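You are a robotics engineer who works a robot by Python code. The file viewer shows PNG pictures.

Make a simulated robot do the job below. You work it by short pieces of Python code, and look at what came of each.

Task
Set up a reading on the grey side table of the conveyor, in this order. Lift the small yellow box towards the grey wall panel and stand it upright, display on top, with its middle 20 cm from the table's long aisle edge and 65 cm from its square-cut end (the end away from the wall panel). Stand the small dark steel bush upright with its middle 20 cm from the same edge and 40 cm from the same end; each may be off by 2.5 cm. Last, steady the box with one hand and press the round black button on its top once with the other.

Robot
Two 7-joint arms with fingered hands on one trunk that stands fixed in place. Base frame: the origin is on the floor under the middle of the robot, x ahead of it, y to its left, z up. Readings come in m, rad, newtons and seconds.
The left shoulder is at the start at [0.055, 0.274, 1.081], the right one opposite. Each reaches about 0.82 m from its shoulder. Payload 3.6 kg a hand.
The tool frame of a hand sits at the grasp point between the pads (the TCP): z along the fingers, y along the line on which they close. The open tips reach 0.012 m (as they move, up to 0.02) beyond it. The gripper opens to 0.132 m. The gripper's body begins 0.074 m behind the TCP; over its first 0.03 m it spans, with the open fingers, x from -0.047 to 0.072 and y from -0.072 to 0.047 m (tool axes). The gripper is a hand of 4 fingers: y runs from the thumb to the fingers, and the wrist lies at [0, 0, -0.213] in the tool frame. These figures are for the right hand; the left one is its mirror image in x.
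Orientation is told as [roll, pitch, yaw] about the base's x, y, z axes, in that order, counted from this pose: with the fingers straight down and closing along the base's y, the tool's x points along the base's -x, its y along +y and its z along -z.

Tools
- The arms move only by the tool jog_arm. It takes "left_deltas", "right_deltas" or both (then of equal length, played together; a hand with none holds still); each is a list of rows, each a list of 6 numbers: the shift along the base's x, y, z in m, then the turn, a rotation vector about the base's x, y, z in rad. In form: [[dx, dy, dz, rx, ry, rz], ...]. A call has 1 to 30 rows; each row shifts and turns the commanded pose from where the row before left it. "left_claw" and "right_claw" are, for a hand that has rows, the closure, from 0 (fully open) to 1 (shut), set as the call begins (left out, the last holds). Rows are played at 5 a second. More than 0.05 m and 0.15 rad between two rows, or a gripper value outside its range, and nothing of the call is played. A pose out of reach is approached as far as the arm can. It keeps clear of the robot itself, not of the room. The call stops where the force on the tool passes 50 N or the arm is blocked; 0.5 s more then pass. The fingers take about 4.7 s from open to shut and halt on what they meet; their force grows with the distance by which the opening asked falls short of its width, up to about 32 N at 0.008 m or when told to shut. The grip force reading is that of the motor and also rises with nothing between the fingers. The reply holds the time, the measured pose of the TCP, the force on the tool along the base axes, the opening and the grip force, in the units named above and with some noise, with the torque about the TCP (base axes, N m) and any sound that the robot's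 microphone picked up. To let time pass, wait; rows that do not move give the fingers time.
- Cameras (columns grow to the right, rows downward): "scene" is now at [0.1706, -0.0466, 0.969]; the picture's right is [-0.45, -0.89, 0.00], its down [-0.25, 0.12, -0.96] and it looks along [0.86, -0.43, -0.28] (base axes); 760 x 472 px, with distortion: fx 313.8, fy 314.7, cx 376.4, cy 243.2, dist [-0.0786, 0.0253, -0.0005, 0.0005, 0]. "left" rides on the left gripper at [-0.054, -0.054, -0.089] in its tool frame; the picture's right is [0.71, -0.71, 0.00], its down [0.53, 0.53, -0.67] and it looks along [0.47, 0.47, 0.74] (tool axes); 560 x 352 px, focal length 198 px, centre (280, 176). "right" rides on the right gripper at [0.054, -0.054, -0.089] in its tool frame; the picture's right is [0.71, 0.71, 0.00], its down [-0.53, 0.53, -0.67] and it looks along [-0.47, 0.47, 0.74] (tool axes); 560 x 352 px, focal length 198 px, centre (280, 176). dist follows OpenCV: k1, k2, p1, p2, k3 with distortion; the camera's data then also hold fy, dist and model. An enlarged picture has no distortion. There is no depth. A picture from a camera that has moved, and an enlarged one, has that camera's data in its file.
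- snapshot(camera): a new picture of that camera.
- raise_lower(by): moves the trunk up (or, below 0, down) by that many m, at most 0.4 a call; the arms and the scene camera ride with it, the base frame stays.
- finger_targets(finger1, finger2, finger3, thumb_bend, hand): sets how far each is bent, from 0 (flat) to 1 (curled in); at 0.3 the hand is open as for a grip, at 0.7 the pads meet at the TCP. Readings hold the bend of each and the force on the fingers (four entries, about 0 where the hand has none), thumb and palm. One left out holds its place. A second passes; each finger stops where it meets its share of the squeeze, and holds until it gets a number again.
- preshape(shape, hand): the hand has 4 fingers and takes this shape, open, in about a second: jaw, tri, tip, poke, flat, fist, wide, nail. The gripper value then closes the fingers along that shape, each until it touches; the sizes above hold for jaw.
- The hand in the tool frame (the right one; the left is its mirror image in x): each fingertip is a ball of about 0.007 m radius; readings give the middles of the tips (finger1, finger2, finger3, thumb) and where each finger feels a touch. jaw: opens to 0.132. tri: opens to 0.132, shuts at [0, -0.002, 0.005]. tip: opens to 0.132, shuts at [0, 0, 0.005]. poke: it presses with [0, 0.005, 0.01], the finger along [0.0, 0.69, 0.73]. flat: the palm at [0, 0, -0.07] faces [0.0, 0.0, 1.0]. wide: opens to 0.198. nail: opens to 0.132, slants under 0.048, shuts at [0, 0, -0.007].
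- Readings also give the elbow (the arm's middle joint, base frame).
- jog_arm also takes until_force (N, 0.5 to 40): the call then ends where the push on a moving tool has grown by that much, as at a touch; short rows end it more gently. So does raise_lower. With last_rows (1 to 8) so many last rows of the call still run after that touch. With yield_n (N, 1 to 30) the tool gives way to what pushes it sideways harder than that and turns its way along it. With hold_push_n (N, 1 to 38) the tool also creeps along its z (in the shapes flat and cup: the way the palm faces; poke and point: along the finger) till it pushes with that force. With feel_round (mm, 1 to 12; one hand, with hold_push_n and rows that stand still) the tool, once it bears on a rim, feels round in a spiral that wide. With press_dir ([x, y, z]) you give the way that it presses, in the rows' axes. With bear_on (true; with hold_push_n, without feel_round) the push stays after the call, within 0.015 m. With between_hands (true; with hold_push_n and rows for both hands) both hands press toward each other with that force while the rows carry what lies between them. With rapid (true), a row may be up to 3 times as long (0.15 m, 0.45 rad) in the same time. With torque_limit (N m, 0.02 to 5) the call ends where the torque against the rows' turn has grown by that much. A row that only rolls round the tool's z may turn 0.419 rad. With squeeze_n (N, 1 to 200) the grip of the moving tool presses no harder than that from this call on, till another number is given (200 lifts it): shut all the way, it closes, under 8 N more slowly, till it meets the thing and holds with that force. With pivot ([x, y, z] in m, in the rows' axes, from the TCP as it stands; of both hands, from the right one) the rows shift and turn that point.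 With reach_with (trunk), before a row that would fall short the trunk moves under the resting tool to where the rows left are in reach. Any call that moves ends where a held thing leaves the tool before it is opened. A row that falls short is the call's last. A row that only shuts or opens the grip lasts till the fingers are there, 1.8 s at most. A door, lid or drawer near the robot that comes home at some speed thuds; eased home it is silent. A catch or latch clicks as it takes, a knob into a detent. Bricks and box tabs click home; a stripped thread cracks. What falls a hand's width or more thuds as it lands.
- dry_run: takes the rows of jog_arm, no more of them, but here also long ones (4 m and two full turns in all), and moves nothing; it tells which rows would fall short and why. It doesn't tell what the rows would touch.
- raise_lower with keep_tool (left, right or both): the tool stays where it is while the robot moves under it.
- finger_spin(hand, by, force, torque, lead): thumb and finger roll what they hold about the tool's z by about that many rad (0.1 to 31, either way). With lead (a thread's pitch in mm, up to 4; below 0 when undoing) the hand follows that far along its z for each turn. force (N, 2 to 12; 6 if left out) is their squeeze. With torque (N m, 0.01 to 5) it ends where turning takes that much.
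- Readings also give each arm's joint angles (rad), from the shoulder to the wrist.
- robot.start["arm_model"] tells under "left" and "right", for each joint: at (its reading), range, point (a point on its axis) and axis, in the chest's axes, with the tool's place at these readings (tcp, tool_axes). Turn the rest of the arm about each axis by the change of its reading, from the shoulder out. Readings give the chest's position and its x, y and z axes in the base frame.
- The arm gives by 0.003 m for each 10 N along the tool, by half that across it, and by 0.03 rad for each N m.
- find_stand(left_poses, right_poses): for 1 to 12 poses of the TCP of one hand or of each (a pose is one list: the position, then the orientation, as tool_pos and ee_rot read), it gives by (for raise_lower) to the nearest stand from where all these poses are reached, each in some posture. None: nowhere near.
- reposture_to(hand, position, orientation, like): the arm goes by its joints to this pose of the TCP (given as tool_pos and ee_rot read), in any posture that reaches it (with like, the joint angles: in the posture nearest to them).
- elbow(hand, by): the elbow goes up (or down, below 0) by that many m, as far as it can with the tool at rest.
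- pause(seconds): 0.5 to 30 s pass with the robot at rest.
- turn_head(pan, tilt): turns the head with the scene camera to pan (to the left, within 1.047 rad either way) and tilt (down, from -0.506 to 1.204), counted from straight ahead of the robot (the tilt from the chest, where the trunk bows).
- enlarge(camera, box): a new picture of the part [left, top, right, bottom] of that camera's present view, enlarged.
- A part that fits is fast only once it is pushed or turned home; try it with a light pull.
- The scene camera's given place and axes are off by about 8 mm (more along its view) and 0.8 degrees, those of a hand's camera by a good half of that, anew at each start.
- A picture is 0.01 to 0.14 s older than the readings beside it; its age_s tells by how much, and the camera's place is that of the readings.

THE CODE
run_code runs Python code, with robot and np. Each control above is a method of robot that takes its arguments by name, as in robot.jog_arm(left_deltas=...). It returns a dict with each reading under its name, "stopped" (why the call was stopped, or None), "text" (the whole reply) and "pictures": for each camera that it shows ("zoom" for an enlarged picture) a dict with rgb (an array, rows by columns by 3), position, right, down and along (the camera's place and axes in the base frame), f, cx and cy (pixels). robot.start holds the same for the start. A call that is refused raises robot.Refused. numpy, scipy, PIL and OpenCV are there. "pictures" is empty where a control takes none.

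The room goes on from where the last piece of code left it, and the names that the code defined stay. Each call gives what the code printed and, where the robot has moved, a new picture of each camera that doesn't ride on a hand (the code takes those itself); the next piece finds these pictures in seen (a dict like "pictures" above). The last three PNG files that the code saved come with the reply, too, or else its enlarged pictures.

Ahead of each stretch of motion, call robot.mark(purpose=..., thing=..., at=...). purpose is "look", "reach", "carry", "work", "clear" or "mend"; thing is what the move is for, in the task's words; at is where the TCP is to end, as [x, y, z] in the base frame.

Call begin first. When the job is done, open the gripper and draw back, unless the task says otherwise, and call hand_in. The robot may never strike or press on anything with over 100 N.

Request:
begin()

```text
The code runs in /workdir/runs/start0.
time: 0.0
left_tool_pos: [0.418, -0.0322, 1.1134]
left_ee_rot: [0.0, 0.002, -0.001]
left_wrist_force: [0.4, -0.1, 0.2]
left_wrist_torque: [-0.04, 0.01, 0.01]
left_opening: 0.132
left_gripper_force: 0.1
left_shape: jaw
left_bend: [0.3, 0.3, 0.3, 0.3]
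left_finger forces: [0.1, 0.0, 0.0, 0.0, 0.0, 0.0]
left_fingertips: [[-0.0732, -0.0003, 0.006], [-0.0002, 0.0731, 0.0046], [0.0734, -0.0007, 0.0053], [-0.0003, -0.0727, 0.0053]]
left_joint angles: [2.119, 0.391, -1.121, 1.157, -1.18, 1.89, -0.237]
left_elbow: [0.3274, 0.2241, 1.2279]
right_tool_pos: [0.3291, -0.3391, 1.1557]
right_ee_rot: [0.0, 0.001, 0.001]
right_wrist_force: [0.4, 1.2, -1.2]
right_wrist_torque: [0.0, 0.0, 0.02]
right_opening: 0.132
right_gripper_force: 0.1
right_shape: jaw
right_bend: [0.3, 0.3, 0.3, 0.3]
right_finger forces: [0.0, 0.0, 0.0, 0.0, 0.1, 0.0]
right_fingertips: [[0.0725, 0.0005, 0.0056], [-0.0005, 0.0719, 0.0048], [-0.0723, 0.0004, 0.0051], [0.0, -0.0737, 0.0055]]
right_joint angles: [2.187, 1.571, -1.312, 1.869, 2.262, -2.011, -0.644]
right_elbow: [0.1614, -0.5294, 1.2305]
trunk travel left (down, up): [-0.33, 0.346]
chest position: [0.0165, -0.0005, 1.0529]
chest axes: [[0.9972, -0.0004, -0.0754], [0.0004, 1.0, 0.0001], [0.0754, -0.0001, 0.9972]]
head pan, tilt: [-0.466, 0.279]
at 0 s; pictures: scene
```

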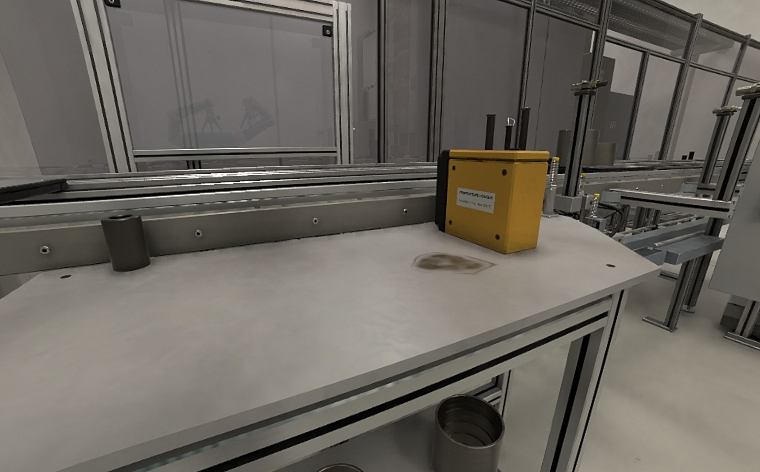

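```python
import json
from PIL import Image
s=robot.start
for k,v in s.items():
    if k!='pictures': print(k, v)
for k,p in s['pictures'].items():
    print(k,{a:b for a,b in p.items() if a!='rgb'})
for c in ['left','right']:
    r=robot.snapshot(camera=c)
    p=r['pictures'][c]
    print({a:b for a,b in p.items() if a!='rgb'})
    Image.fromarray(p['rgb']).resize((1120,704)).save(c+'0.png')
Image.fromarray(s['pictures']['scene']['rgb']).resize((1520,944),Image.LANCZOS).save('s0.png')
```

```text
stopped None
text time: 0.0
left_tool_pos: [0.418, -0.0322, 1.1134]
left_ee_rot: [0.0, 0.002, -0.001]
left_wrist_force: [0.4, -0.1, 0.2]
left_wrist_torque: [-0.04, 0.01, 0.01]
left_opening: 0.132
left_gripper_force: 0.1
left_shape: jaw
left_bend: [0.3, 0.3, 0.3, 0.3]
left_finger forces: [0.1, 0.0, 0.0, 0.0, 0.0, 0.0]
left_fingertips: [[-0.0732, -0.0003, 0.006], [-0.0002, 0.0731, 0.0046], [0.0734, -0.0007, 0.0053], [-0.0003, -0.0727, 0.0053]]
left_joint angles: [2.119, 0.391, -1.121, 1.157, -1.18, 1.89, -0.237]
left_elbow: [0.3274, 0.2241, 1.2279]
right_tool_pos: [0.3291, -0.3391, 1.1557]
right_ee_rot: [0.0, 0.001, 0.001]
right_wrist_force: [0.4, 1.2, -1.2]
right_wrist_torque: [0.0, 0.0, 0.02]
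right_opening: 0.132
right_gripper_force: 0.1
right_shape: jaw
right_bend: [0.3, 0.3, 0.3, 0.3]
right_finger forces: [0.0, 0.0, 0.0, 0.0, 0.1, 0.0]
right_fingertips: [[0.0725, 0.0005, 0.0056], [-0.0005, 0.0719, 0.0048], [-0.0723, 0.0004, 0.0051], [0.0, -0.0737, 0.0055]]
right_joint angles: [2.187, 1.571, -1.312, 1.869, 2.262, -2.011, -0.644]
right_elbow: [0.1614, -0.5294, 1.2305]
trunk travel left (down, up): [-0.33, 0.346]
chest position: [0.0165, -0.0005, 1.0529]
chest axes: [[0.9972, -0.0004, -0.0754], [0.0004, 1.0, 0.0001], [0.0754, -0.0001, 0.9972]]
head pan, tilt: [-0.466, 0.279]
time 0.0
left_tool_pos [0.418, -0.0322, 1.1134]
left_ee_rot [0.0, 0.002, -0.001]
left_wrist_force [0.4, -0.1, 0.2]
left_wrist_torque [-0.04, 0.01, 0.01]
left_opening 0.132
left_gripper_force 0.1
left_shape jaw
left_bend [0.3, 0.3, 0.3, 0.3]
left_finger forces [0.1, 0.0, 0.0, 0.0, 0.0, 0.0]
left_fingertips [[-0.0732, -0.0003, 0.006], [-0.0002, 0.0731, 0.0046], [0.0734, -0.0007, 0.0053], [-0.0003, -0.0727, 0.0053]]
left_joint angles [2.119, 0.391, -1.121, 1.157, -1.18, 1.89, -0.237]
left_elbow [0.3274, 0.2241, 1.2279]
right_tool_pos [0.3291, -0.3391, 1.1557]
right_ee_rot [0.0, 0.001, 0.001]
right_wrist_force [0.4, 1.2, -1.2]
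right_wrist_torque [0.0, 0.0, 0.02]
right_opening 0.132
right_gripper_force 0.1
right_shape jaw
right_bend [0.3, 0.3, 0.3, 0.3]
right_finger forces [0.0, 0.0, 0.0, 0.0, 0.1, 0.0]
right_fingertips [[0.0725, 0.0005, 0.0056], [-0.0005, 0.0719, 0.0048], [-0.0723, 0.0004, 0.0051], [0.0, -0.0737, 0.0055]]
right_joint angles [2.187, 1.571, -1.312, 1.869, 2.262, -2.011, -0.644]
right_elbow [0.1614, -0.5294, 1.2305]
trunk travel left (down, up) [-0.33, 0.346]
chest position [0.0165, -0.0005, 1.0529]
chest axes [[0.9972, -0.0004, -0.0754], [0.0004, 1.0, 0.0001], [0.0754, -0.0001, 0.9972]]
head pan, tilt [-0.466, 0.279]
arm_model {'left': {'at': [2.11848, 0.39113, -1.12102, 1.1568, -1.17984, 1.89002, -0.23702], 'range': [[-1.15192, 2.96706], [-0.40143, 2.56563], [-2.56563, 2.56563], [0.03491, 2.51327], [-2.86234, 2.86234], [-2.00713, 2.00713], [-3.00197, 3.00197]], 'point': [[0.019, 0.2146, 0.0014], [0.0361, 0.2736, 0.0307], [0.1157, 0.2674, 0.0796], [0.2967, 0.2244, 0.1976], [0.3395, 0.1491, 0.2404], [0.3784, -0.0317, 0.305], [0.3825, -0.0317, 0.2502]], 'axis': [[0.0002, -0.9554, -0.2955], [-0.5214, -0.2523, 0.8152], [-0.8498, 0.0663, -0.523], [0.5034, -0.1926, -0.8423], [-0.1985, 0.923, -0.3297], [0.9693, 0.2347, 0.0732], [-0.0753, 0.0001, 0.9972]], 'slides': [False, False, False, False, False, False, False], 'tcp': [0.3944, -0.0317, 0.0927], 'tool_axes': [[-0.9972, 0.0001, -0.0753], [0.0001, 1.0, 0.0], [0.0753, -0.0001, -0.9972]]}, 'right': {'at': [2.18602, 1.57115, -1.31336, 1.86872, 2.2616, -2.01132, -0.6442], 'range': [[-1.15192, 2.96706], [-0.40143, 2.56563], [-2.56563, 2.56563], [0.03491, 2.51327], [-2.86234, 2.86234], [-2.00713, 2.00713], [-3.00197, 3.00197]], 'point': [[0.019, -0.2145, 0.0015], [0.0354, -0.2732, 0.0318], [0.0579, -0.3539, 0.0734], [0.1282, -0.5279, 0.1889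], [0.187, -0.4811, 0.2496], [0.2869, -0.3395, 0.3409], [0.291, -0.3395, 0.286]], 'axis': [[-0.0003, -0.9553, 0.2956], [0.5778, -0.2414, -0.7797], [0.2406, -0.8624, 0.4453], [-0.7573, 0.1201, 0.6419], [0.5097, 0.7232, 0.466], [0.7972, -0.6007, 0.0604], [0.0754, -0.0001, -0.9972]], 'slides': [False, False, False, False, False, False, False], 'tcp': [0.3029, -0.3395, 0.1286], 'tool_axes': [[-0.9972, 0.0002, -0.0754], [0.0002, 1.0, -0.0001], [0.0754, -0.0001, -0.9972]]}}
scene {'position': array([ 0.1706, -0.0466,  0.969 ]), 'right': array([-4.493e-01, -8.934e-01,  3.000e-04]), 'down': array([-0.247 ,  0.1239, -0.9611]), 'along': array([ 0.8586, -0.4319, -0.2763]), 'f': 313.8, 'cx': 376.4, 'cy': 243.2, 'fy': 314.7, 'dist': array([-0.0786,  0.0253, -0.0005,  0.0005,  0.    ]), 'model': 'radial', 'age_s': 0.087}
right {'position': array([ 0.2752, -0.3938,  1.2458]), 'right': array([-0.7072,  0.7071,  0.0015]), 'down': array([0.5271, 0.5259, 0.6675]), 'along': array([ 0.4712,  0.4727, -0.7446]), 'f': 198.4, 'cx': 280.0, 'cy': 176.0, 'age_s': 0.108}
left {'position': array([ 0.472 , -0.0863,  1.2026]), 'right': array([-7.072e-01, -7.070e-01, -1.000e-04]), 'down': array([-0.5261,  0.5261,  0.6681]), 'along': array([-0.4724,  0.4725, -0.744 ]), 'f': 198.4, 'cx': 280.0, 'cy': 176.0, 'age_s': 0.078}
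{'position': array([ 0.472 , -0.0863,  1.2026]), 'right': array([-7.072e-01, -7.070e-01, -1.000e-04]), 'down': array([-0.5261,  0.5261,  0.6681]), 'along': array([-0.4724,  0.4725, -0.744 ]), 'f': 198.4, 'cx': 280.0, 'cy': 176.0, 'age_s': 0.078}
{'position': array([ 0.2752, -0.3938,  1.2458]), 'right': array([-0.7072,  0.7071,  0.0015]), 'down': array([0.5271, 0.5259, 0.6675]), 'along': array([ 0.4712,  0.4727, -0.7446]), 'f': 198.4, 'cx': 280.0, 'cy': 176.0, 'age_s': 0.108}
at 0 s; pictures: left0.png, right0.png, s0.png
```

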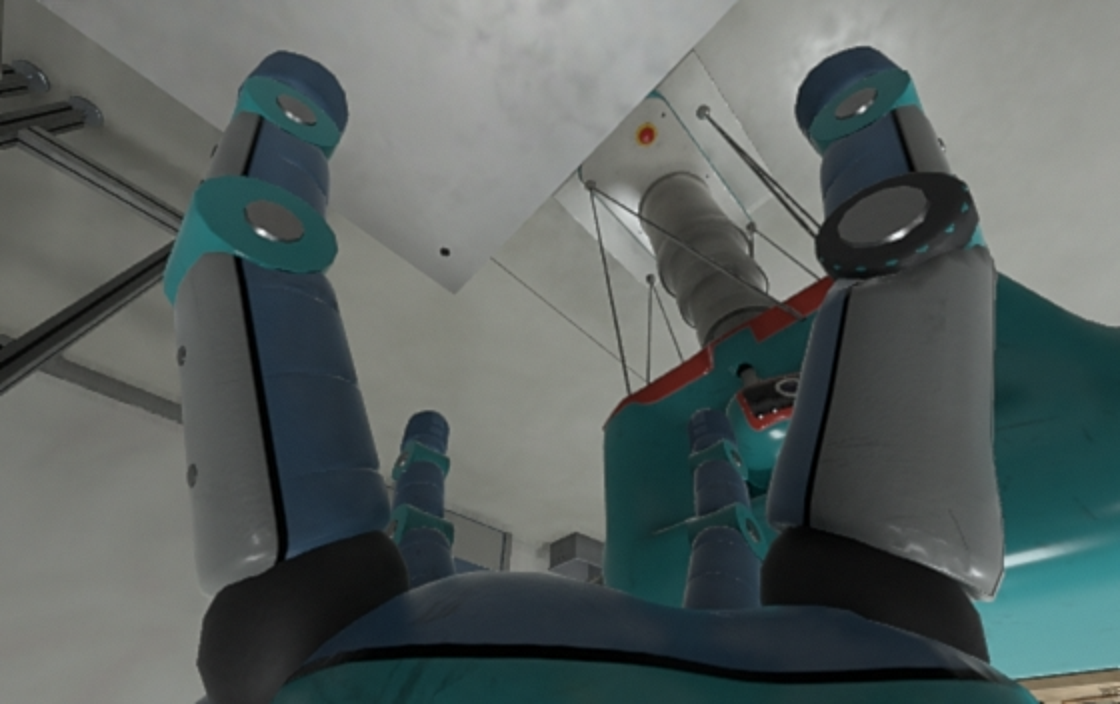

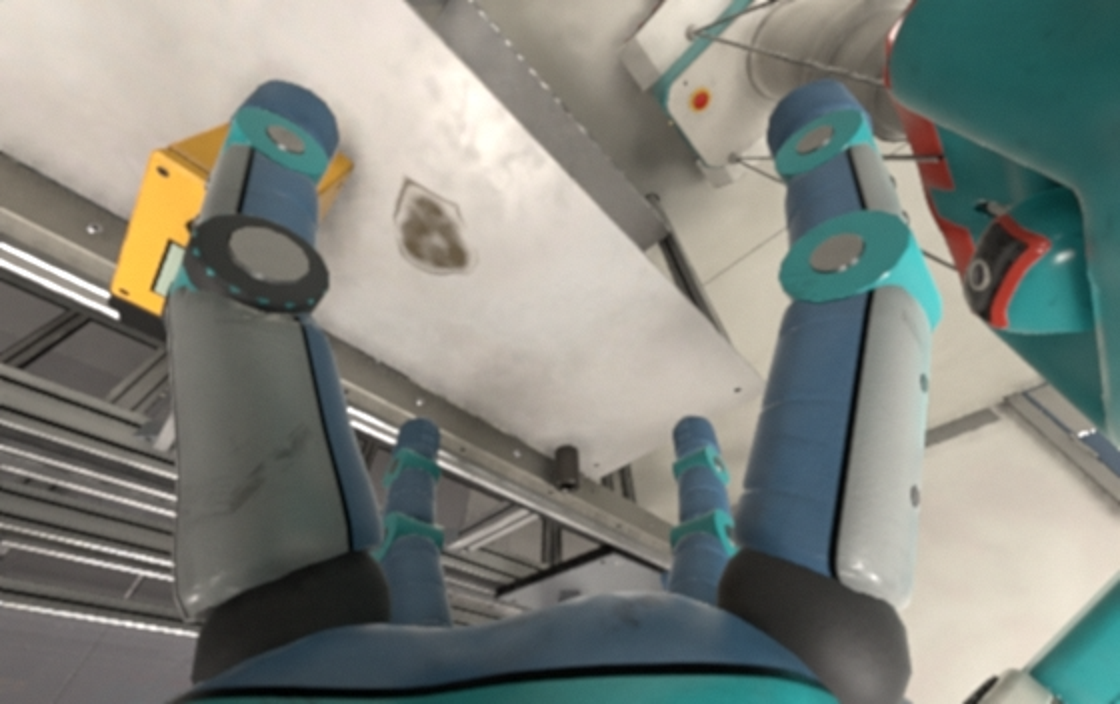

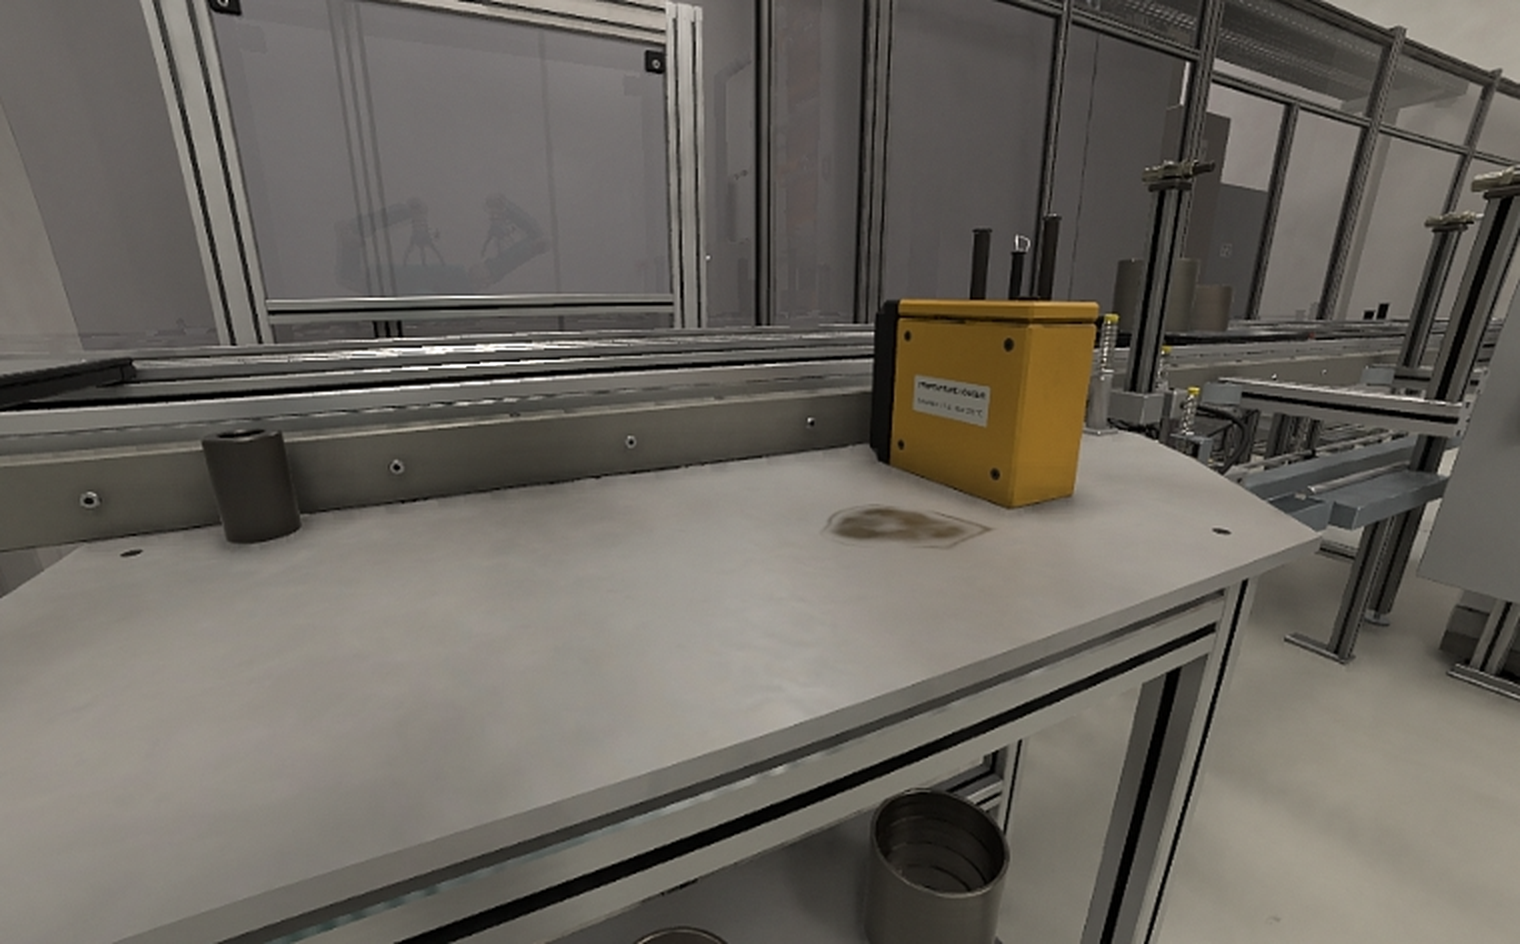

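```python
import cv2
def ray(p,u,v):
    if 'dist' in p and p.get('dist') is not None:
        K=np.array([[p['f'],0,p['cx']],[0,p.get('fy',p['f']),p['cy']],[0,0,1]])
        x,y=cv2.undistortPointsIter(np.array([[[u,v]]],float),K,np.array(p['dist'],float),None,None,(cv2.TERM_CRITERIA_COUNT|cv2.TERM_CRITERIA_EPS,100,1e-9))[0,0]
    else:
        x=(u-p['cx'])/p['f']; y=(v-p['cy'])/p.get('fy',p['f'])
    d=np.array(p['along'])+x*np.array(p['right'])+y*np.array(p['down'])
    return np.array(p['position'],float), d/np.linalg.norm(d)
def proj(p,X):
    X=np.array(X,float)-np.array(p['position'])
    z=X@np.array(p['along']); x=X@np.array(p['right'])/z; y=X@np.array(p['down'])/z
    if 'dist' in p and p.get('dist') is not None:
        k1,k2,p1,p2,k3=p['dist']; r2=x*x+y*y; a=1+k1*r2+k2*r2*r2+k3*r2**3
        x,y=x*a+2*p1*x*y+p2*(r2+2*x*x), y*a+p1*(r2+2*y*y)+2*p2*x*y
    return np.array([p['cx']+p['f']*x,p['cy']+p.get('fy',p['f'])*y])
def onz(p,u,v,z):
    o,d=ray(p,u,v); return o+d*(z-o[2])/d[2]
def tri(*obs):
    A=np.zeros((3,3));b=np.zeros(3);R=[]
    for p,u,v in obs:
        o,d=ray(p,u,v);M=np.eye(3)-np.outer(d,d);A+=M;b+=M@o;R.append((o,M))
    X=np.linalg.solve(A,b)
    return X,[round(float(np.linalg.norm(M@(X-o))),4) for o,M in R]
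np.set_printoptions(precision=4,suppress=True)
S0=s['pictures']['scene'];L0=s['pictures']['left'];R0=s['pictures']['right']
print('hole front-left',tri((L0,222.3,125.8),(R0,368.8,194.8)))
print('hole back-left',tri((S0,65.3,276),(R0,298.3,232.3)))
print('stain tip',tri((S0,496,264.5),(R0,203,89)))
print('box corner',tri((S0,505,253),(R0,177,82)))
def zoom(cam,box,name):
    r=robot.enlarge(camera=cam,box=box); p=r['pictures']['zoom']
    Image.fromarray(p['rgb']).save(name); return p
Z1=zoom('scene',[410,130,590,270],'z1.png'); print(Z1['rgb'].shape,{a:b for a,b in Z1.items() if a!='rgb'})
Z2=zoom('scene',[40,200,190,295],'z2.png')
Z3=zoom('right',[30,40,250,190],'z3.png')
```

```text
hole front-left (array([0.4112, 0.1571, 0.7973]), [0.0019, 0.0019])
hole back-left (array([0.7278, 0.1714, 0.7993]), [0.0078, 0.0078])
stain tip (array([ 0.4895, -0.4089,  0.808 ]), [0.0028, 0.0028])
box corner (array([ 0.5124, -0.4535,  0.8133]), [0.0027, 0.0027])
(473, 760, 3) {'position': array([ 0.1706, -0.0466,  0.969 ]), 'right': array([-0.4493, -0.8934,  0.0003]), 'down': array([-0.247 ,  0.1239, -0.9611]), 'along': array([ 0.8586, -0.4319, -0.2763]), 'f': 1022.5, 'cx': -36.9, 'cy': 382.2, 'age_s': 0.087}
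at 0 s; pictures: z1.png, z2.png, z3.png
```

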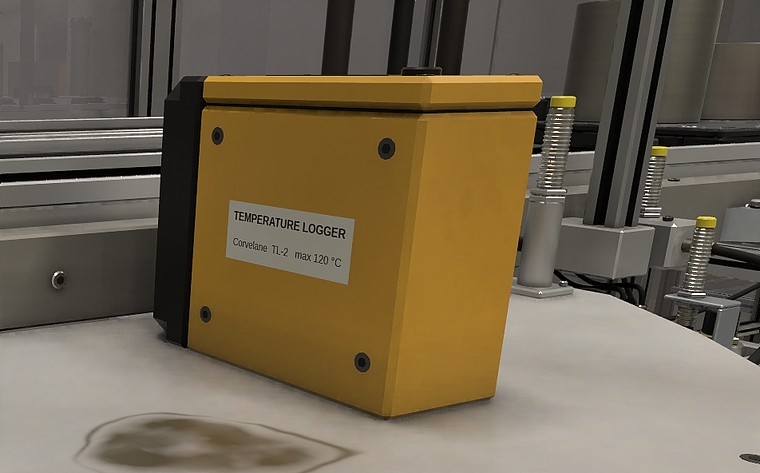

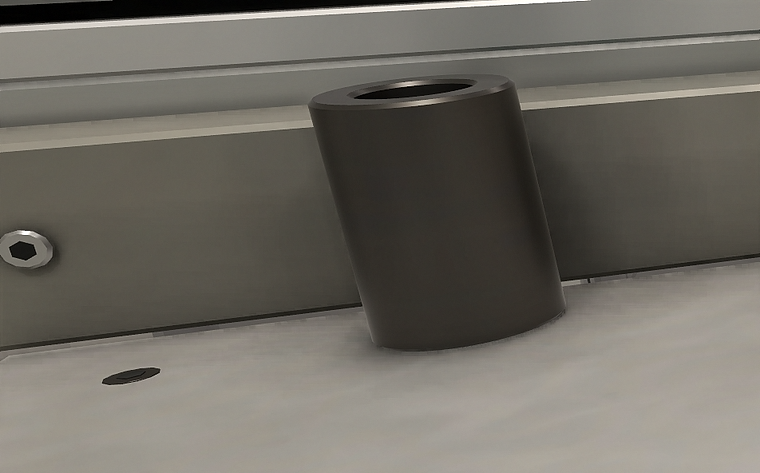

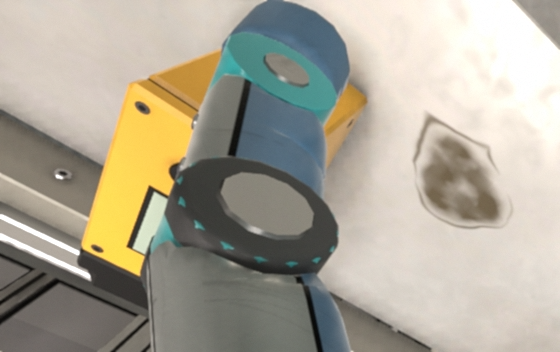

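```python
for z in (0.80,0.81):
    print('z',z)
    for n,p,u,v in [('L corner',L0,227.5,147),('L front',L0,347,25),('L front2',L0,370,0),('L end',L0,10,0),('L end2',L0,109,65),
                ('R corner',R0,383,191),('R front',R0,322,124),('R front2',R0,203,0),('R back',R0,0,74),('R back2',R0,250,225),
                ('S front',S0,58,471),('S front2',S0,400,357),('S corner',S0,661,267),('S slant',S0,585,223),('S slant2',S0,560,215),('S end',S0,0,299),('S endb',S0,45,272),('S back',S0,400,227),
                ('box near',Z1,388,418),('box right',Z1,496,397),('box far',Z1,168,343),('boxR',Z3,368,100),('bush l',Z2,375,345),('bush r',Z2,567,311),('hole r',S0,610.5,265.5)]:
        print(n,onz(p,u,v,z))
ZL=zoom('left',[150,60,330,180],'z4.png')
ZR=zoom('right',[240,160,420,280],'z5.png')
Z6=zoom('scene',[560,60,760,400],'z6.png')
```

```text
z 0.8
L corner [0.3723 0.1924 0.8   ]
L front [ 0.3721 -0.1399  0.8   ]
L front2 [ 0.3737 -0.1811  0.8   ]
L end [0.7602 0.2053 0.8   ]
L end2 [0.6274 0.1974 0.8   ]
R corner [0.3677 0.1717 0.8   ]
R front [ 0.3641 -0.1588  0.8   ]
R front2 [ 0.3679 -0.4832  0.8   ]
R back [ 0.7653 -0.7192  0.8   ]
R back2 [ 0.8197 -0.0128  0.8   ]
S front [0.362 0.058 0.8  ]
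S front2 [ 0.3683 -0.169   0.8   ]
S corner [ 0.367  -0.6567  0.8   ]
S slant [ 0.621  -0.8831  0.8   ]
S slant2 [ 0.7206 -0.9268  0.8   ]
S end [0.6809 0.2239 0.8   ]
S endb [0.781  0.2199 0.8   ]
S back [ 0.7947 -0.4233  0.8   ]
box near [ 0.5324 -0.4823  0.8   ]
box right [ 0.5323 -0.5685  0.8   ]
box far [ 0.7199 -0.4812  0.8   ]
boxR [ 0.5228 -0.4527  0.8   ]
bush l [0.7414 0.1228 0.8   ]
bush r [0.7527 0.0733 0.8   ]
hole r [ 0.4102 -0.5894  0.8   ]
z 0.81
L corner [0.3748 0.1855 0.81  ]
L front [ 0.3746 -0.1385  0.81  ]
L front2 [ 0.3761 -0.1788  0.81  ]
L end [0.753 0.198 0.81 ]
L end2 [0.6236 0.1903 0.81  ]
R corner [0.3657 0.159  0.81  ]
R front [ 0.3621 -0.1641  0.81  ]
R front2 [ 0.3658 -0.4812  0.81  ]
R back [ 0.7543 -0.7119  0.81  ]
R back2 [ 0.8074 -0.0213  0.81  ]
S front [0.3507 0.0518 0.81  ]
S front2 [ 0.3566 -0.1617  0.81  ]
S corner [ 0.3553 -0.6206  0.81  ]
S slant [ 0.5944 -0.8336  0.81  ]
S slant2 [ 0.688  -0.8747  0.81  ]
S end [0.6507 0.2079 0.81  ]
S endb [0.7449 0.2041 0.81  ]
S back [ 0.7578 -0.401   0.81  ]
box near [ 0.511  -0.4565  0.81  ]
box right [ 0.5109 -0.5376  0.81  ]
box far [ 0.6874 -0.4555  0.81  ]
boxR [ 0.5173 -0.4513  0.81  ]
bush l [0.7076 0.1128 0.81  ]
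bush r [0.7183 0.0662 0.81  ]
hole r [ 0.396  -0.5573  0.81  ]
at 0 s; pictures: z4.png, z5.png, z6.png
```

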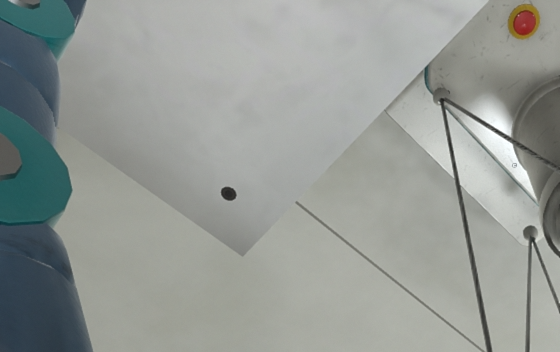

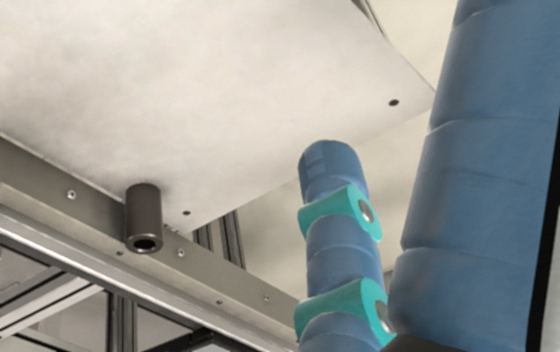

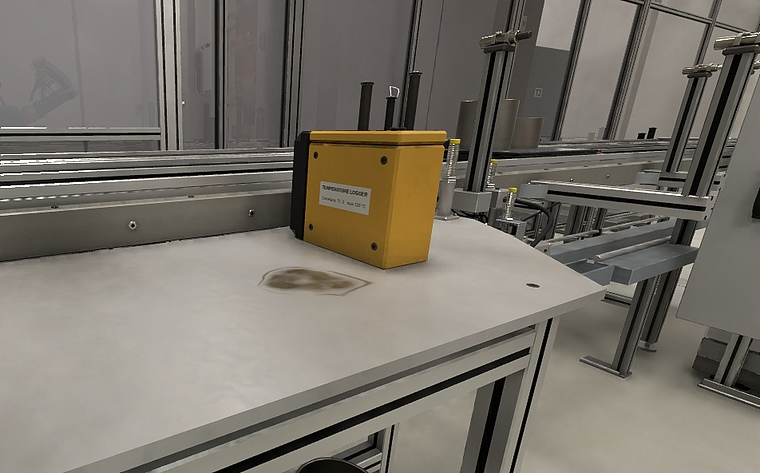

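```python
robot.mark(purpose='look',thing='grey wall panel and the ends of the side table',at=s['right_tool_pos'])
r=robot.turn_head(pan=-1.0,tilt=0.25)
print(r['text'])
```

```text
time: 1.3
left_tool_pos: [0.418, -0.0318, 1.1131]
left_ee_rot: [0.0, 0.002, -0.001]
left_wrist_force: [0.9, 0.0, -0.2]
left_wrist_torque: [0.01, -0.04, 0.02]
left_opening: 0.132
left_gripper_force: 0.0
left_shape: jaw
left_bend: [0.3, 0.3, 0.3, 0.3]
left_finger forces: [0.0, 0.0, 0.0, 0.1, 0.0, 0.1]
left_fingertips: [[-0.0732, -0.0003, 0.006], [-0.0002, 0.0731, 0.0046], [0.0734, -0.0007, 0.0053], [-0.0003, -0.0727, 0.0053]]
left_joint angles: [2.117, 0.393, -1.121, 1.159, -1.18, 1.89, -0.237]
left_elbow: [0.3269, 0.2279, 1.2253]
right_tool_pos: [0.3292, -0.3387, 1.1553]
right_ee_rot: [0.0, 0.003, 0.001]
right_wrist_force: [0.2, 0.3, 0.5]
right_wrist_torque: [0.02, 0.01, 0.0]
right_opening: 0.132
right_gripper_force: 0.0
right_shape: jaw
right_bend: [0.3, 0.3, 0.3, 0.3]
right_finger forces: [0.1, 0.0, 0.1, 0.0, 0.0, 0.0]
right_fingertips: [[0.0725, 0.0005, 0.0056], [-0.0005, 0.0719, 0.0048], [-0.0723, 0.0004, 0.0051], [0.0, -0.0737, 0.0055]]
right_joint angles: [2.185, 1.571, -1.314, 1.869, 2.262, -2.011, -0.644]
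right_elbow: [0.1608, -0.5291, 1.2311]
trunk travel left (down, up): [-0.33, 0.346]
chest position: [0.0165, -0.0005, 1.0529]
chest axes: [[0.9972, -0.0004, -0.0754], [0.0004, 1.0, 0.0001], [0.0754, -0.0001, 0.9972]]
head pan, tilt: [-0.901, 0.251]
cut short: leg 1
at 1 s; pictures: scene
```

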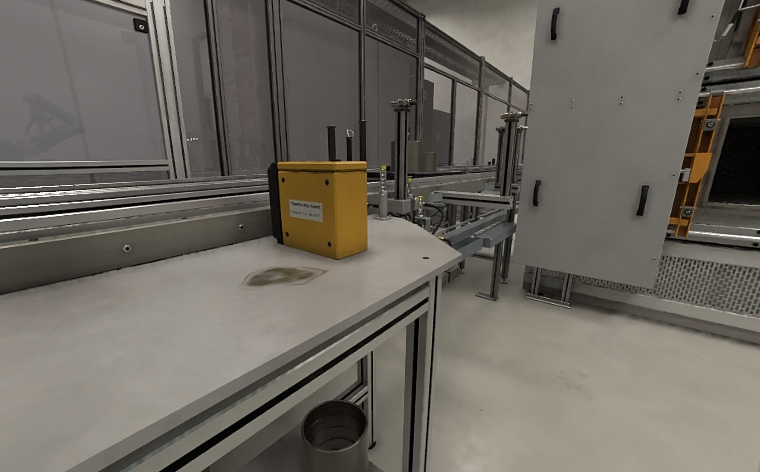

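```python
S1=seen['scene']
Z7=zoom('scene',[250,140,490,290],'z7.png')
r=robot.turn_head(pan=0.6,tilt=0.25)
print(r['head pan, tilt'], r['stopped'])
```

```text
[0.602, 0.251] None
at 3 s; pictures: scene, z7.png
```

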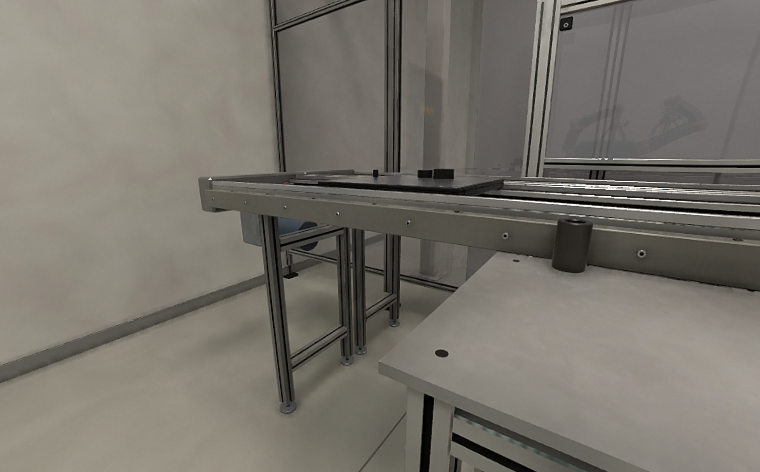

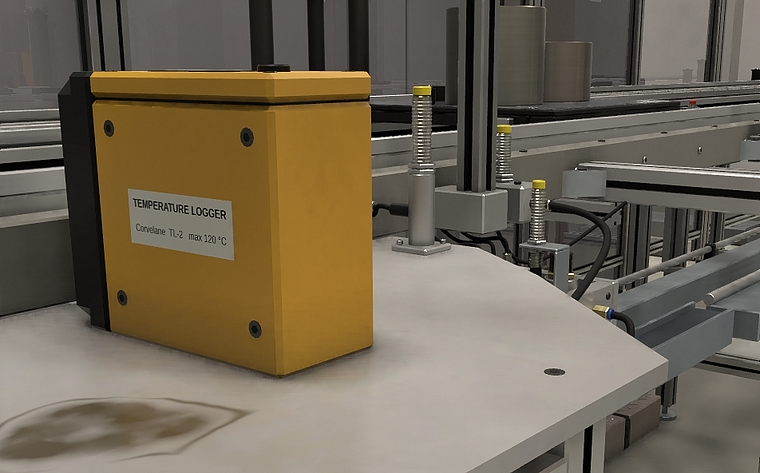

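```python
S2=seen['scene']
print({a:b for a,b in S2.items() if a!='rgb'})
print({a:b for a,b in S1.items() if a!='rgb'})
Z8=zoom('scene',[360,310,500,400],'z8.png')
Z9=zoom('scene',[480,195,660,300],'z9.png')
Z10=zoom('scene',[500,0,760,180],'z10.png')
```

```text
{'position': array([0.1635, 0.0585, 0.9719]), 'right': array([ 0.5659, -0.8245, -0.0005]), 'down': array([-0.2056, -0.1405, -0.9685]), 'along': array([ 0.7985,  0.5482, -0.249 ]), 'f': 313.8, 'cx': 376.4, 'cy': 243.2, 'fy': 314.7, 'dist': array([-0.0786,  0.0253, -0.0005,  0.0005,  0.    ]), 'model': 'radial', 'age_s': 0.108}
{'position': array([ 0.1424, -0.0812,  0.9719]), 'right': array([-0.784 , -0.6208,  0.0006]), 'down': array([-0.155 ,  0.1947, -0.9685]), 'along': array([ 0.6011, -0.7594, -0.2489]), 'f': 313.8, 'cx': 376.4, 'cy': 243.2, 'fy': 314.7, 'dist': array([-0.0786,  0.0253, -0.0005,  0.0005,  0.    ]), 'model': 'radial', 'age_s': 0.11}
at 3 s; pictures: z8.png, z9.png, z10.png
```

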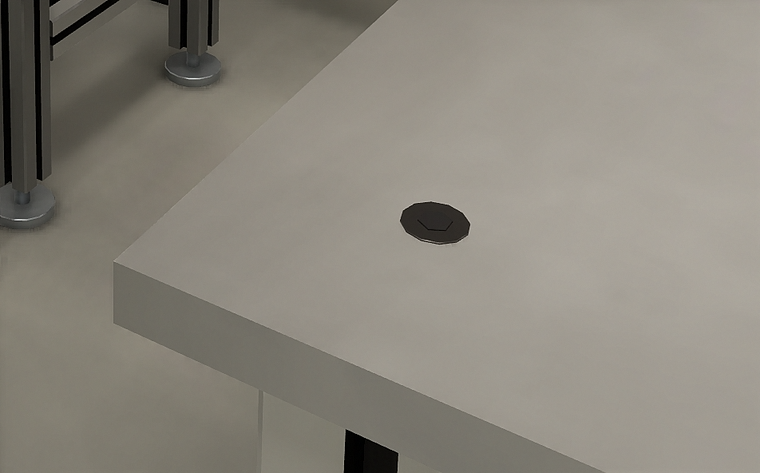

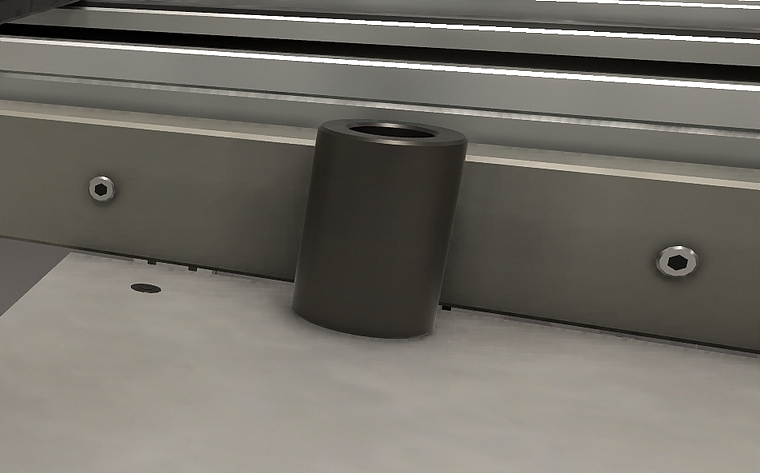

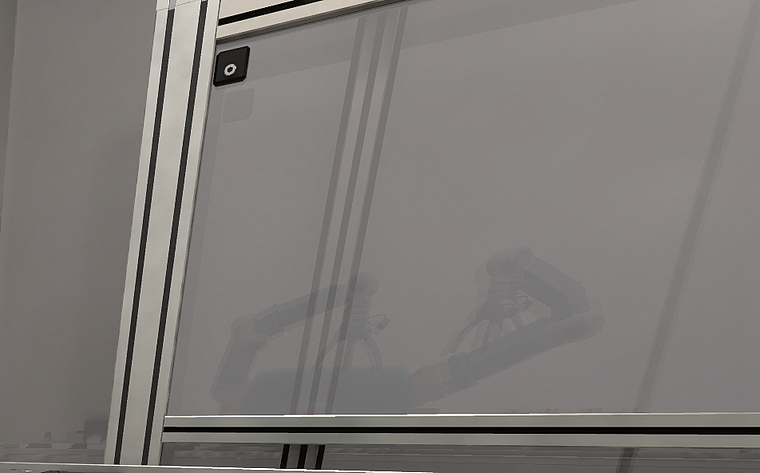

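```python
from scipy.spatial.transform import Rotation as Rot
from scipy.optimize import least_squares
for p in (S0,S1,S2,Z1,Z2,Z6,Z7,Z8,Z9): p['cam']='scene'
for p in (L0,ZL): p['cam']='left'
for p in (R0,ZR,Z3): p['cam']='right'
CAL={c:np.zeros(6) for c in ('scene','left','right')}
def cor(p,cal=None):
    e=(cal or CAL)[p['cam']]
    A=np.array([p['right'],p['down'],p['along']]).T
    q={k:v for k,v in p.items()}
    q['position']=np.array(p['position'])+A@e[:3]
    B=A@Rot.from_rotvec(e[3:]).as_matrix()
    q['right'],q['down'],q['along']=B.T
    return q
OBS={
 't_FL':[(Z8,435,222),(ZL,228.5,193.5),(ZR,393.5,102.5)],
 't_BL':[(Z9,146,288.5),(Z2,131,376),(ZR,186.5,212.5)],
 't_stain':[(Z1,358,453),(Z7,252,411),(Z3,428,114)],
 't_FR':[(Z7,554,372),(Z6,532.5,285)],
 'bushtop':[(Z9,392,131),(Z2,411,91),(ZR,145.5,244)],
 'cs1':[(Z9,101,189),(Z2,23,249),(ZR,181,254)],
 'cs2':[(Z9,677,262),(S0,198.3,233.3),(ZR,71,195)],
 'bs1':[(Z1,217,135),(Z7,108,128)],
 'bs2':[(Z1,386,148),(Z7,247,137)],
 'bs3':[(Z1,205,314),(Z7,122,298)],
 'bs4':[(Z1,362,362),(Z7,255,329),(Z3,351,125)],
 'button':[(Z1,421,68),(Z7,274,65)],
 'pin':[(Z1,563,97),(Z7,421.5,86)],
}
FRONT=[(Z8,113,261),(Z8,606,472),(ZL,243.5,256),(ZL,489,0),(L0,370,0),(R0,203,0),(R0,322,124),(S0,58,471),(Z7,668,360),(Z7,420,472),(Z6,606,288),(Z6,65,472)]
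END=[(Z8,113,261),(Z8,397,0),(ZL,243.5,256),(ZL,60,129),(L0,10,0),(Z9,71,252),(Z9,0,316)]
def BA():
    names=list(OBS)
    X0=[tri(*OBS[n])[0] for n in names]
    x0=np.r_[np.zeros(18),[0.37,0.19,0.80,0.0],np.concatenate(X0)]
    def res(x,verbose=False):
        cal={c:x[6*i:6*i+6] for i,c in enumerate(('scene','left','right'))}
        cx,cy,z,a=x[18:22]; r=[]
        r+=list(cal['scene']/np.array([.005,.005,.008,.008,.008,.008]))
        for c in('left','right'): r+=list(cal[c]/np.array([.003,.003,.004,.005,.005,.005]))
        for i,n in enumerate(names):
            X=x[22+3*i:25+3*i]
            if n.startswith('t_'): r.append((X[2]-z)/0.0005)
            for p,u,v in OBS[n]:
                sg=max(0.7,0.0015*p['f'])*(1.5 if p['cam']!='scene' else 1)
                e=(proj(cor(p,cal),X)-[u,v])/sg; r+=list(e)
                if verbose and np.abs(e).max()>1.5: print('  big',n,p['cam'],e)
        ex=np.array([np.cos(a),np.sin(a)]);ey=np.array([-np.sin(a),np.cos(a)])
        for L,nv in ((FRONT,ex),(END,ey)):
            for p,u,v in L:
                e=(onz(cor(p,cal),u,v,z)[:2]-[cx,cy])@nv/0.002; r.append(e)
                if verbose and abs(e)>1.5: print('  big edge',p['cam'],u,v,e)
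        return np.array(r)
    o=least_squares(res,x0,loss='soft_l1',x_scale=0.01); x=o.x; res(x,True)
    sd=np.sqrt(np.diag(np.linalg.inv(o.jac.T@o.jac)))
    for i,c in enumerate(('scene','left','right')): CAL[c]=x[6*i:6*i+6]; print(c,CAL[c])
    print('cost',o.cost,'table',x[18:22],sd[18:22])
    P={n:x[22+3*i:25+3*i] for i,n in enumerate(names)}
    for i,n in enumerate(names): print(n,P[n],sd[22+3*i:25+3*i])
    return x[18:22],P
TAB,P=BA()
zt=TAB[2]
for n,p,u,v in [('box near',Z1,388,418),('box right',Z1,496,397),('box far',Z1,168,343),('box near',Z7,281,377),('box right',Z7,373,346),('boxR',Z3,368,100),('corner r',Z7,668,360),('back l',Z9,71,252)]:
    print(n,onz(cor(p),u,v,zt))
```

```text
big edge right 322 124 -2.6368550169817113
  big edge scene 420 472 7.316554749737802
  big edge left 10 0 2.9484714570792367
scene [ 0.0004  0.0016  0.0229 -0.007  -0.0037  0.0019]
left [-0.0006  0.0024  0.0006 -0.0088 -0.0019  0.0065]
right [-0.0003  0.0009  0.0016 -0.0002  0.0032  0.0027]
cost 19.398023525590055 table [0.3684 0.199  0.8021 0.0018] [0.0028 0.0026 0.0047 0.005 ]
t_FL [0.4096 0.1589 0.802 ] [0.0029 0.0023 0.0047]
t_BL [0.7211 0.1589 0.8021] [0.0055 0.0034 0.0047]
t_stain [ 0.4941 -0.4052  0.802 ] [0.0038 0.0036 0.0047]
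t_FR [ 0.4101 -0.5528  0.8021] [0.0041 0.0052 0.0047]
bushtop [0.726  0.0817 0.8772] [0.0058 0.0032 0.0044]
cs1 [0.7619 0.1896 0.8333] [0.0065 0.004  0.0047]
cs2 [ 0.7628 -0.0115  0.8329] [0.0061 0.0031 0.0047]
bs1 [ 0.6509 -0.4451  0.9314] [0.0121 0.0092 0.0044]
bs2 [ 0.536  -0.4482  0.9306] [0.0085 0.0083 0.0043]
bs3 [ 0.6561 -0.4493  0.8278] [0.0126 0.0096 0.0058]
bs4 [ 0.5357 -0.4476  0.8282] [0.0044 0.004  0.0047]
button [ 0.5572 -0.49    0.9665] [0.0094 0.0096 0.0041]
pin [ 0.6898 -0.7979  0.9489] [0.0177 0.0238 0.0047]
box near [ 0.5223 -0.4548  0.8021]
box right [ 0.5216 -0.5326  0.8021]
box far [ 0.6918 -0.4512  0.8021]
box near [ 0.5221 -0.453   0.8021]
box right [ 0.5221 -0.5308  0.8021]
boxR [ 0.521  -0.4498  0.8021]
corner r [ 0.3698 -0.6132  0.8021]
back l [0.7608 0.1994 0.8021]
at 3 s; pictures: none, as the robot has not moved
```

```python
RZ0=np.diag([-1.,1,-1])
def R_of(e): return Rot.from_euler('xyz',e).as_matrix()@RZ0
def e_of(R): return Rot.from_matrix(R@RZ0.T).as_euler('xyz')
def tiltR(az,tilt,spin=0):
    # fingers lean toward azimuth az by tilt; spin = yaw before the tilt
    ax=np.array([np.sin(az),-np.cos(az),0])
    return Rot.from_rotvec(ax*tilt).as_matrix()@Rot.from_euler('z',spin).as_matrix()@RZ0
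def pose(p,R): return [float(v) for v in list(p)+list(e_of(R))]
print(tiltR(0,0.5)[:,2])
def fs(**k):
    try:
        r=robot.find_stand(**k); return r['text']
    except robot.Refused as e: return 'REF '+str(e)
for t in (0,0.3,0.6): print('R box',t,fs(right_poses=[pose([0.607,-0.49,0.93],tiltR(-0.3,t))]))
for t in (0,0.3,0.6,0.9,1.2): print('L bush',t,fs(left_poses=[pose([0.726,0.082,0.86],tiltR(-0.2,t))]))
for t in (0,0.3,0.6,0.9,1.2): print('L bush goal',t,fs(left_poses=[pose([0.569,-0.2,0.86],tiltR(-0.7,t))]))
for t in (0,0.6,0.9,1.2,1.5): print('L box top',t,fs(left_poses=[pose([0.53,-0.45,0.97],tiltR(-1.0,t))]))
for t in (0.9,1.2,1.5): print('L box side',t,fs(left_poses=[pose([0.52,-0.41,0.92],tiltR(-1.0,t))]))
```

```text
[ 0.4794  0.     -0.8776]
R box 0 by: None
R box 0.3 by: 0.0
R box 0.6 by: 0.0
L bush 0 by: None
L bush 0.3 by: None
L bush 0.6 by: -0.1
L bush 0.9 by: -0.2
L bush 1.2 by: -0.1
L bush goal 0 by: None
L bush goal 0.3 by: None
L bush goal 0.6 by: None
L bush goal 0.9 by: -0.1
L bush goal 1.2 by: -0.2
L box top 0 by: None
L box top 0.6 by: None
L box top 0.9 by: None
L box top 1.2 by: None
L box top 1.5 by: None
L box side 0.9 by: None
L box side 1.2 by: None
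L box side 1.5 by: None
at 3 s; pictures: scene
```

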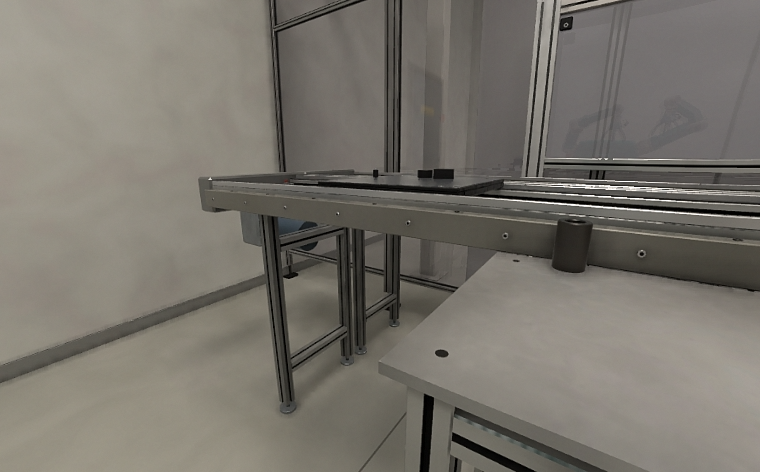

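```python
import time
t0=time.time()
sh=np.array([0.055,0.274])
goal=np.array([0.569,-0.451]); d=goal-sh; D=np.linalg.norm(d); d/=D; az=np.arctan2(d[1],d[0]); print(D,az)
for z in (0.86,0.95):
  for rr in (0.76,0.78,0.80,0.82,0.84):
    p=sh+d*rr
    print(z,rr,p,[fs(left_poses=[pose([p[0],p[1],z],tiltR(az,t))]) for t in (1.2,1.4,1.57)],round(time.time()-t0,1))
```

```text
0.8887187406598333 -0.954078546206898
0.86 0.76 [ 0.4946 -0.346 ] ['by: None', 'by: None', 'by: None'] 0.4
0.86 0.78 [ 0.5061 -0.3623] ['by: None', 'by: None', 'by: None'] 0.7
0.86 0.8 [ 0.5177 -0.3786] ['by: None', 'by: None', 'by: None'] 1.1
0.86 0.82 [ 0.5293 -0.3949] ['by: None', 'by: None', 'by: None'] 1.4
0.86 0.84 [ 0.5408 -0.4113] ['by: None', 'by: None', 'by: None'] 1.8
0.95 0.76 [ 0.4946 -0.346 ] ['by: None', 'by: None', 'by: None'] 2.1
0.95 0.78 [ 0.5061 -0.3623] ['by: None', 'by: None', 'by: None'] 2.5
0.95 0.8 [ 0.5177 -0.3786] ['by: None', 'by: None', 'by: None'] 2.9
0.95 0.82 [ 0.5293 -0.3949] ['by: None', 'by: None', 'by: None'] 3.2
0.95 0.84 [ 0.5408 -0.4113] ['by: None', 'by: None', 'by: None'] 3.5
at 3 s; pictures: scene
```

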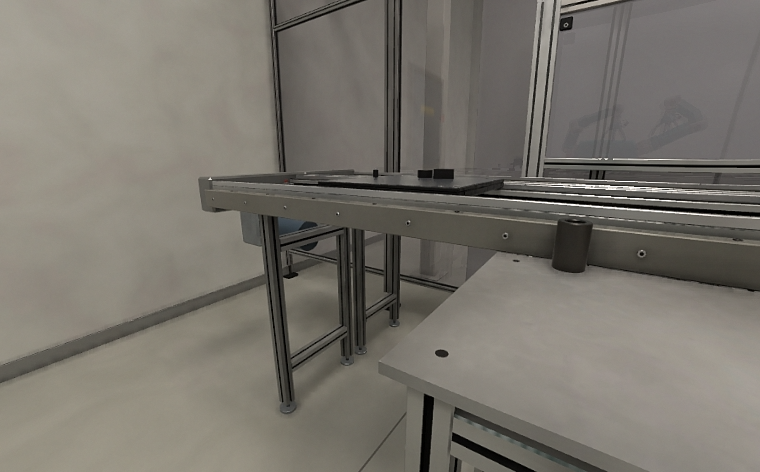

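```python
AM=s['arm_model']
def fk(side,q,chest=None):
    m=AM[side]; T=np.eye(4); pts=[]
    for i in range(7):
        a=np.array(m['axis'][i]);a=a/np.linalg.norm(a);p=np.array(m['point'][i])
        pts.append(T[:3,:3]@p+T[:3,3])
        Ri=Rot.from_rotvec(a*(q[i]-m['at'][i])).as_matrix()
        Ti=np.eye(4);Ti[:3,:3]=Ri;Ti[:3,3]=p-Ri@p;T=T@Ti
    tcp=T[:3,:3]@np.array(m['tcp'])+T[:3,3]; R=T[:3,:3]@np.array(m['tool_axes']).T
    cp,cA=chest if chest is not None else CH
    return cp+cA@tcp, cA@R, np.array([cp+cA@p for p in pts])
CH=(np.array(s['chest position']),np.array(s['chest axes']).T)
for sd in('left','right'): print(fk(sd,s[sd+'_joint angles']))
from scipy.optimize import minimize
def nearest(side,target,chest=None):
    best=None;rg=np.array(AM[side]['range'])
    for k in range(6):
        q0=np.random.uniform(rg[:,0],rg[:,1])
        o=minimize(lambda q:np.sum((fk(side,q,chest)[0]-target)**2),q0,bounds=rg,tol=1e-12)
        if best is None or o.fun<best.fun: best=o
    return np.sqrt(best.fun),best.x,fk(side,best.x,chest)[0]
for dz in (0.1,0,-0.1,-0.2,-0.3):
    print(dz,nearest('left',np.array([0.569,-0.451,0.95]),(CH[0]+[0,0,dz],CH[1])))
def delta(p0,R0_,p1,R1): return [float(v) for v in list(np.array(p1)-p0)+list(Rot.from_matrix(R1@R0_.T).as_rotvec())]
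r=robot.dry_run(left_deltas=[delta(np.array(s['left_tool_pos']),RZ0,[0.50,-0.36,0.97],tiltR(az,1.4))])
print(r['text'])
```

```text
(array([ 0.4167, -0.0325,  1.1157]), array([[-1.0001,  0.0009,  0.0006],
       [ 0.0009,  1.    ,  0.0001],
       [-0.0006,  0.0002, -1.0001]]), array([[ 0.0356,  0.2141,  1.0529],
       [ 0.0549,  0.2731,  1.0808],
       [ 0.138 ,  0.2668,  1.1236],
       [ 0.3273,  0.2237,  1.2277],
       [ 0.3731,  0.1483,  1.2672],
       [ 0.4166, -0.0325,  1.3287],
       [ 0.4166, -0.0325,  1.2737]]))
(array([ 0.3279, -0.3398,  1.1588]), array([[-1.0001, -0.0006,  0.0019],
       [-0.0006,  1.    ,  0.0006],
       [-0.0019,  0.0006, -1.0001]]), array([[ 0.0355, -0.215 ,  1.0529],
       [ 0.0541, -0.2737,  1.0819],
       [ 0.0796, -0.3544,  1.1217],
       [ 0.1583, -0.5284,  1.2317],
       [ 0.2214, -0.4816,  1.2879],
       [ 0.3276, -0.3399,  1.3717],
       [ 0.3276, -0.3399,  1.3166]]))
0.1 (np.float64(0.10655950274396365), array([ 1.646 , -0.4014, -1.5708,  0.4378,  0.001 , -0.1009,  1.5278]), array([ 0.517 , -0.3621,  0.9772]))
0 (np.float64(0.0856297272035519), array([ 1.8185, -0.4014, -1.5708,  0.4006, -0.0005, -0.1009, -1.2521]), array([ 0.5252, -0.3787,  0.9638]))
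-0.1 (np.float64(0.0747807045573452), array([ 1.9814, -0.4014, -1.5708,  0.3383,  0.0006, -0.101 ,  0.7687]), array([ 0.5287, -0.3881,  0.954 ]))
-0.2 (np.float64(0.07533938453091234), array([ 2.128 , -0.4014, -1.5706,  0.2552,  0.0007, -0.101 ,  0.8077]), array([ 0.5266, -0.3889,  0.945 ]))
-0.3 (np.float64(0.08811269434540465), array([ 2.2547, -0.3786, -1.5661,  0.1941,  0.0014, -0.1009,  1.5846]), array([ 0.5188, -0.3805,  0.9337]))
left hand would fall short: row 1 (row 1: the arm would meet the robot's body; short by 0.072 m and 0.279 rad; no clear posture reaches the last pose from here; with reach_with the robot looks for a place from which the rows are in reach)
left fingertips at the last pose, as now bent (base frame): [[0.554, -0.335, 1.012], [0.53, -0.331, 0.912], [0.449, -0.392, 0.929], [0.473, -0.396, 1.03]]
at 3 s; pictures: scene
```

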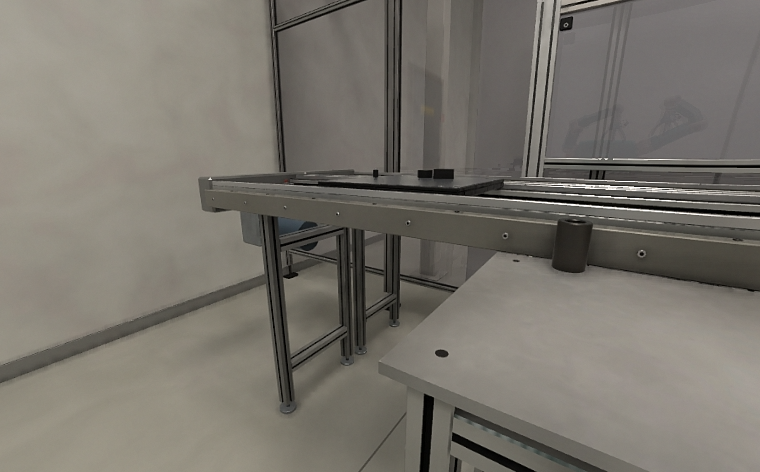

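```python
a=zoom('right',[440,150,560,330],'a.png')
b=zoom('left',[200,230,320,305],'b.png')
c=zoom('scene',[0,0,420,300],'c.png')
```

```text
at 3 s; pictures: a.png, b.png, c.png
```

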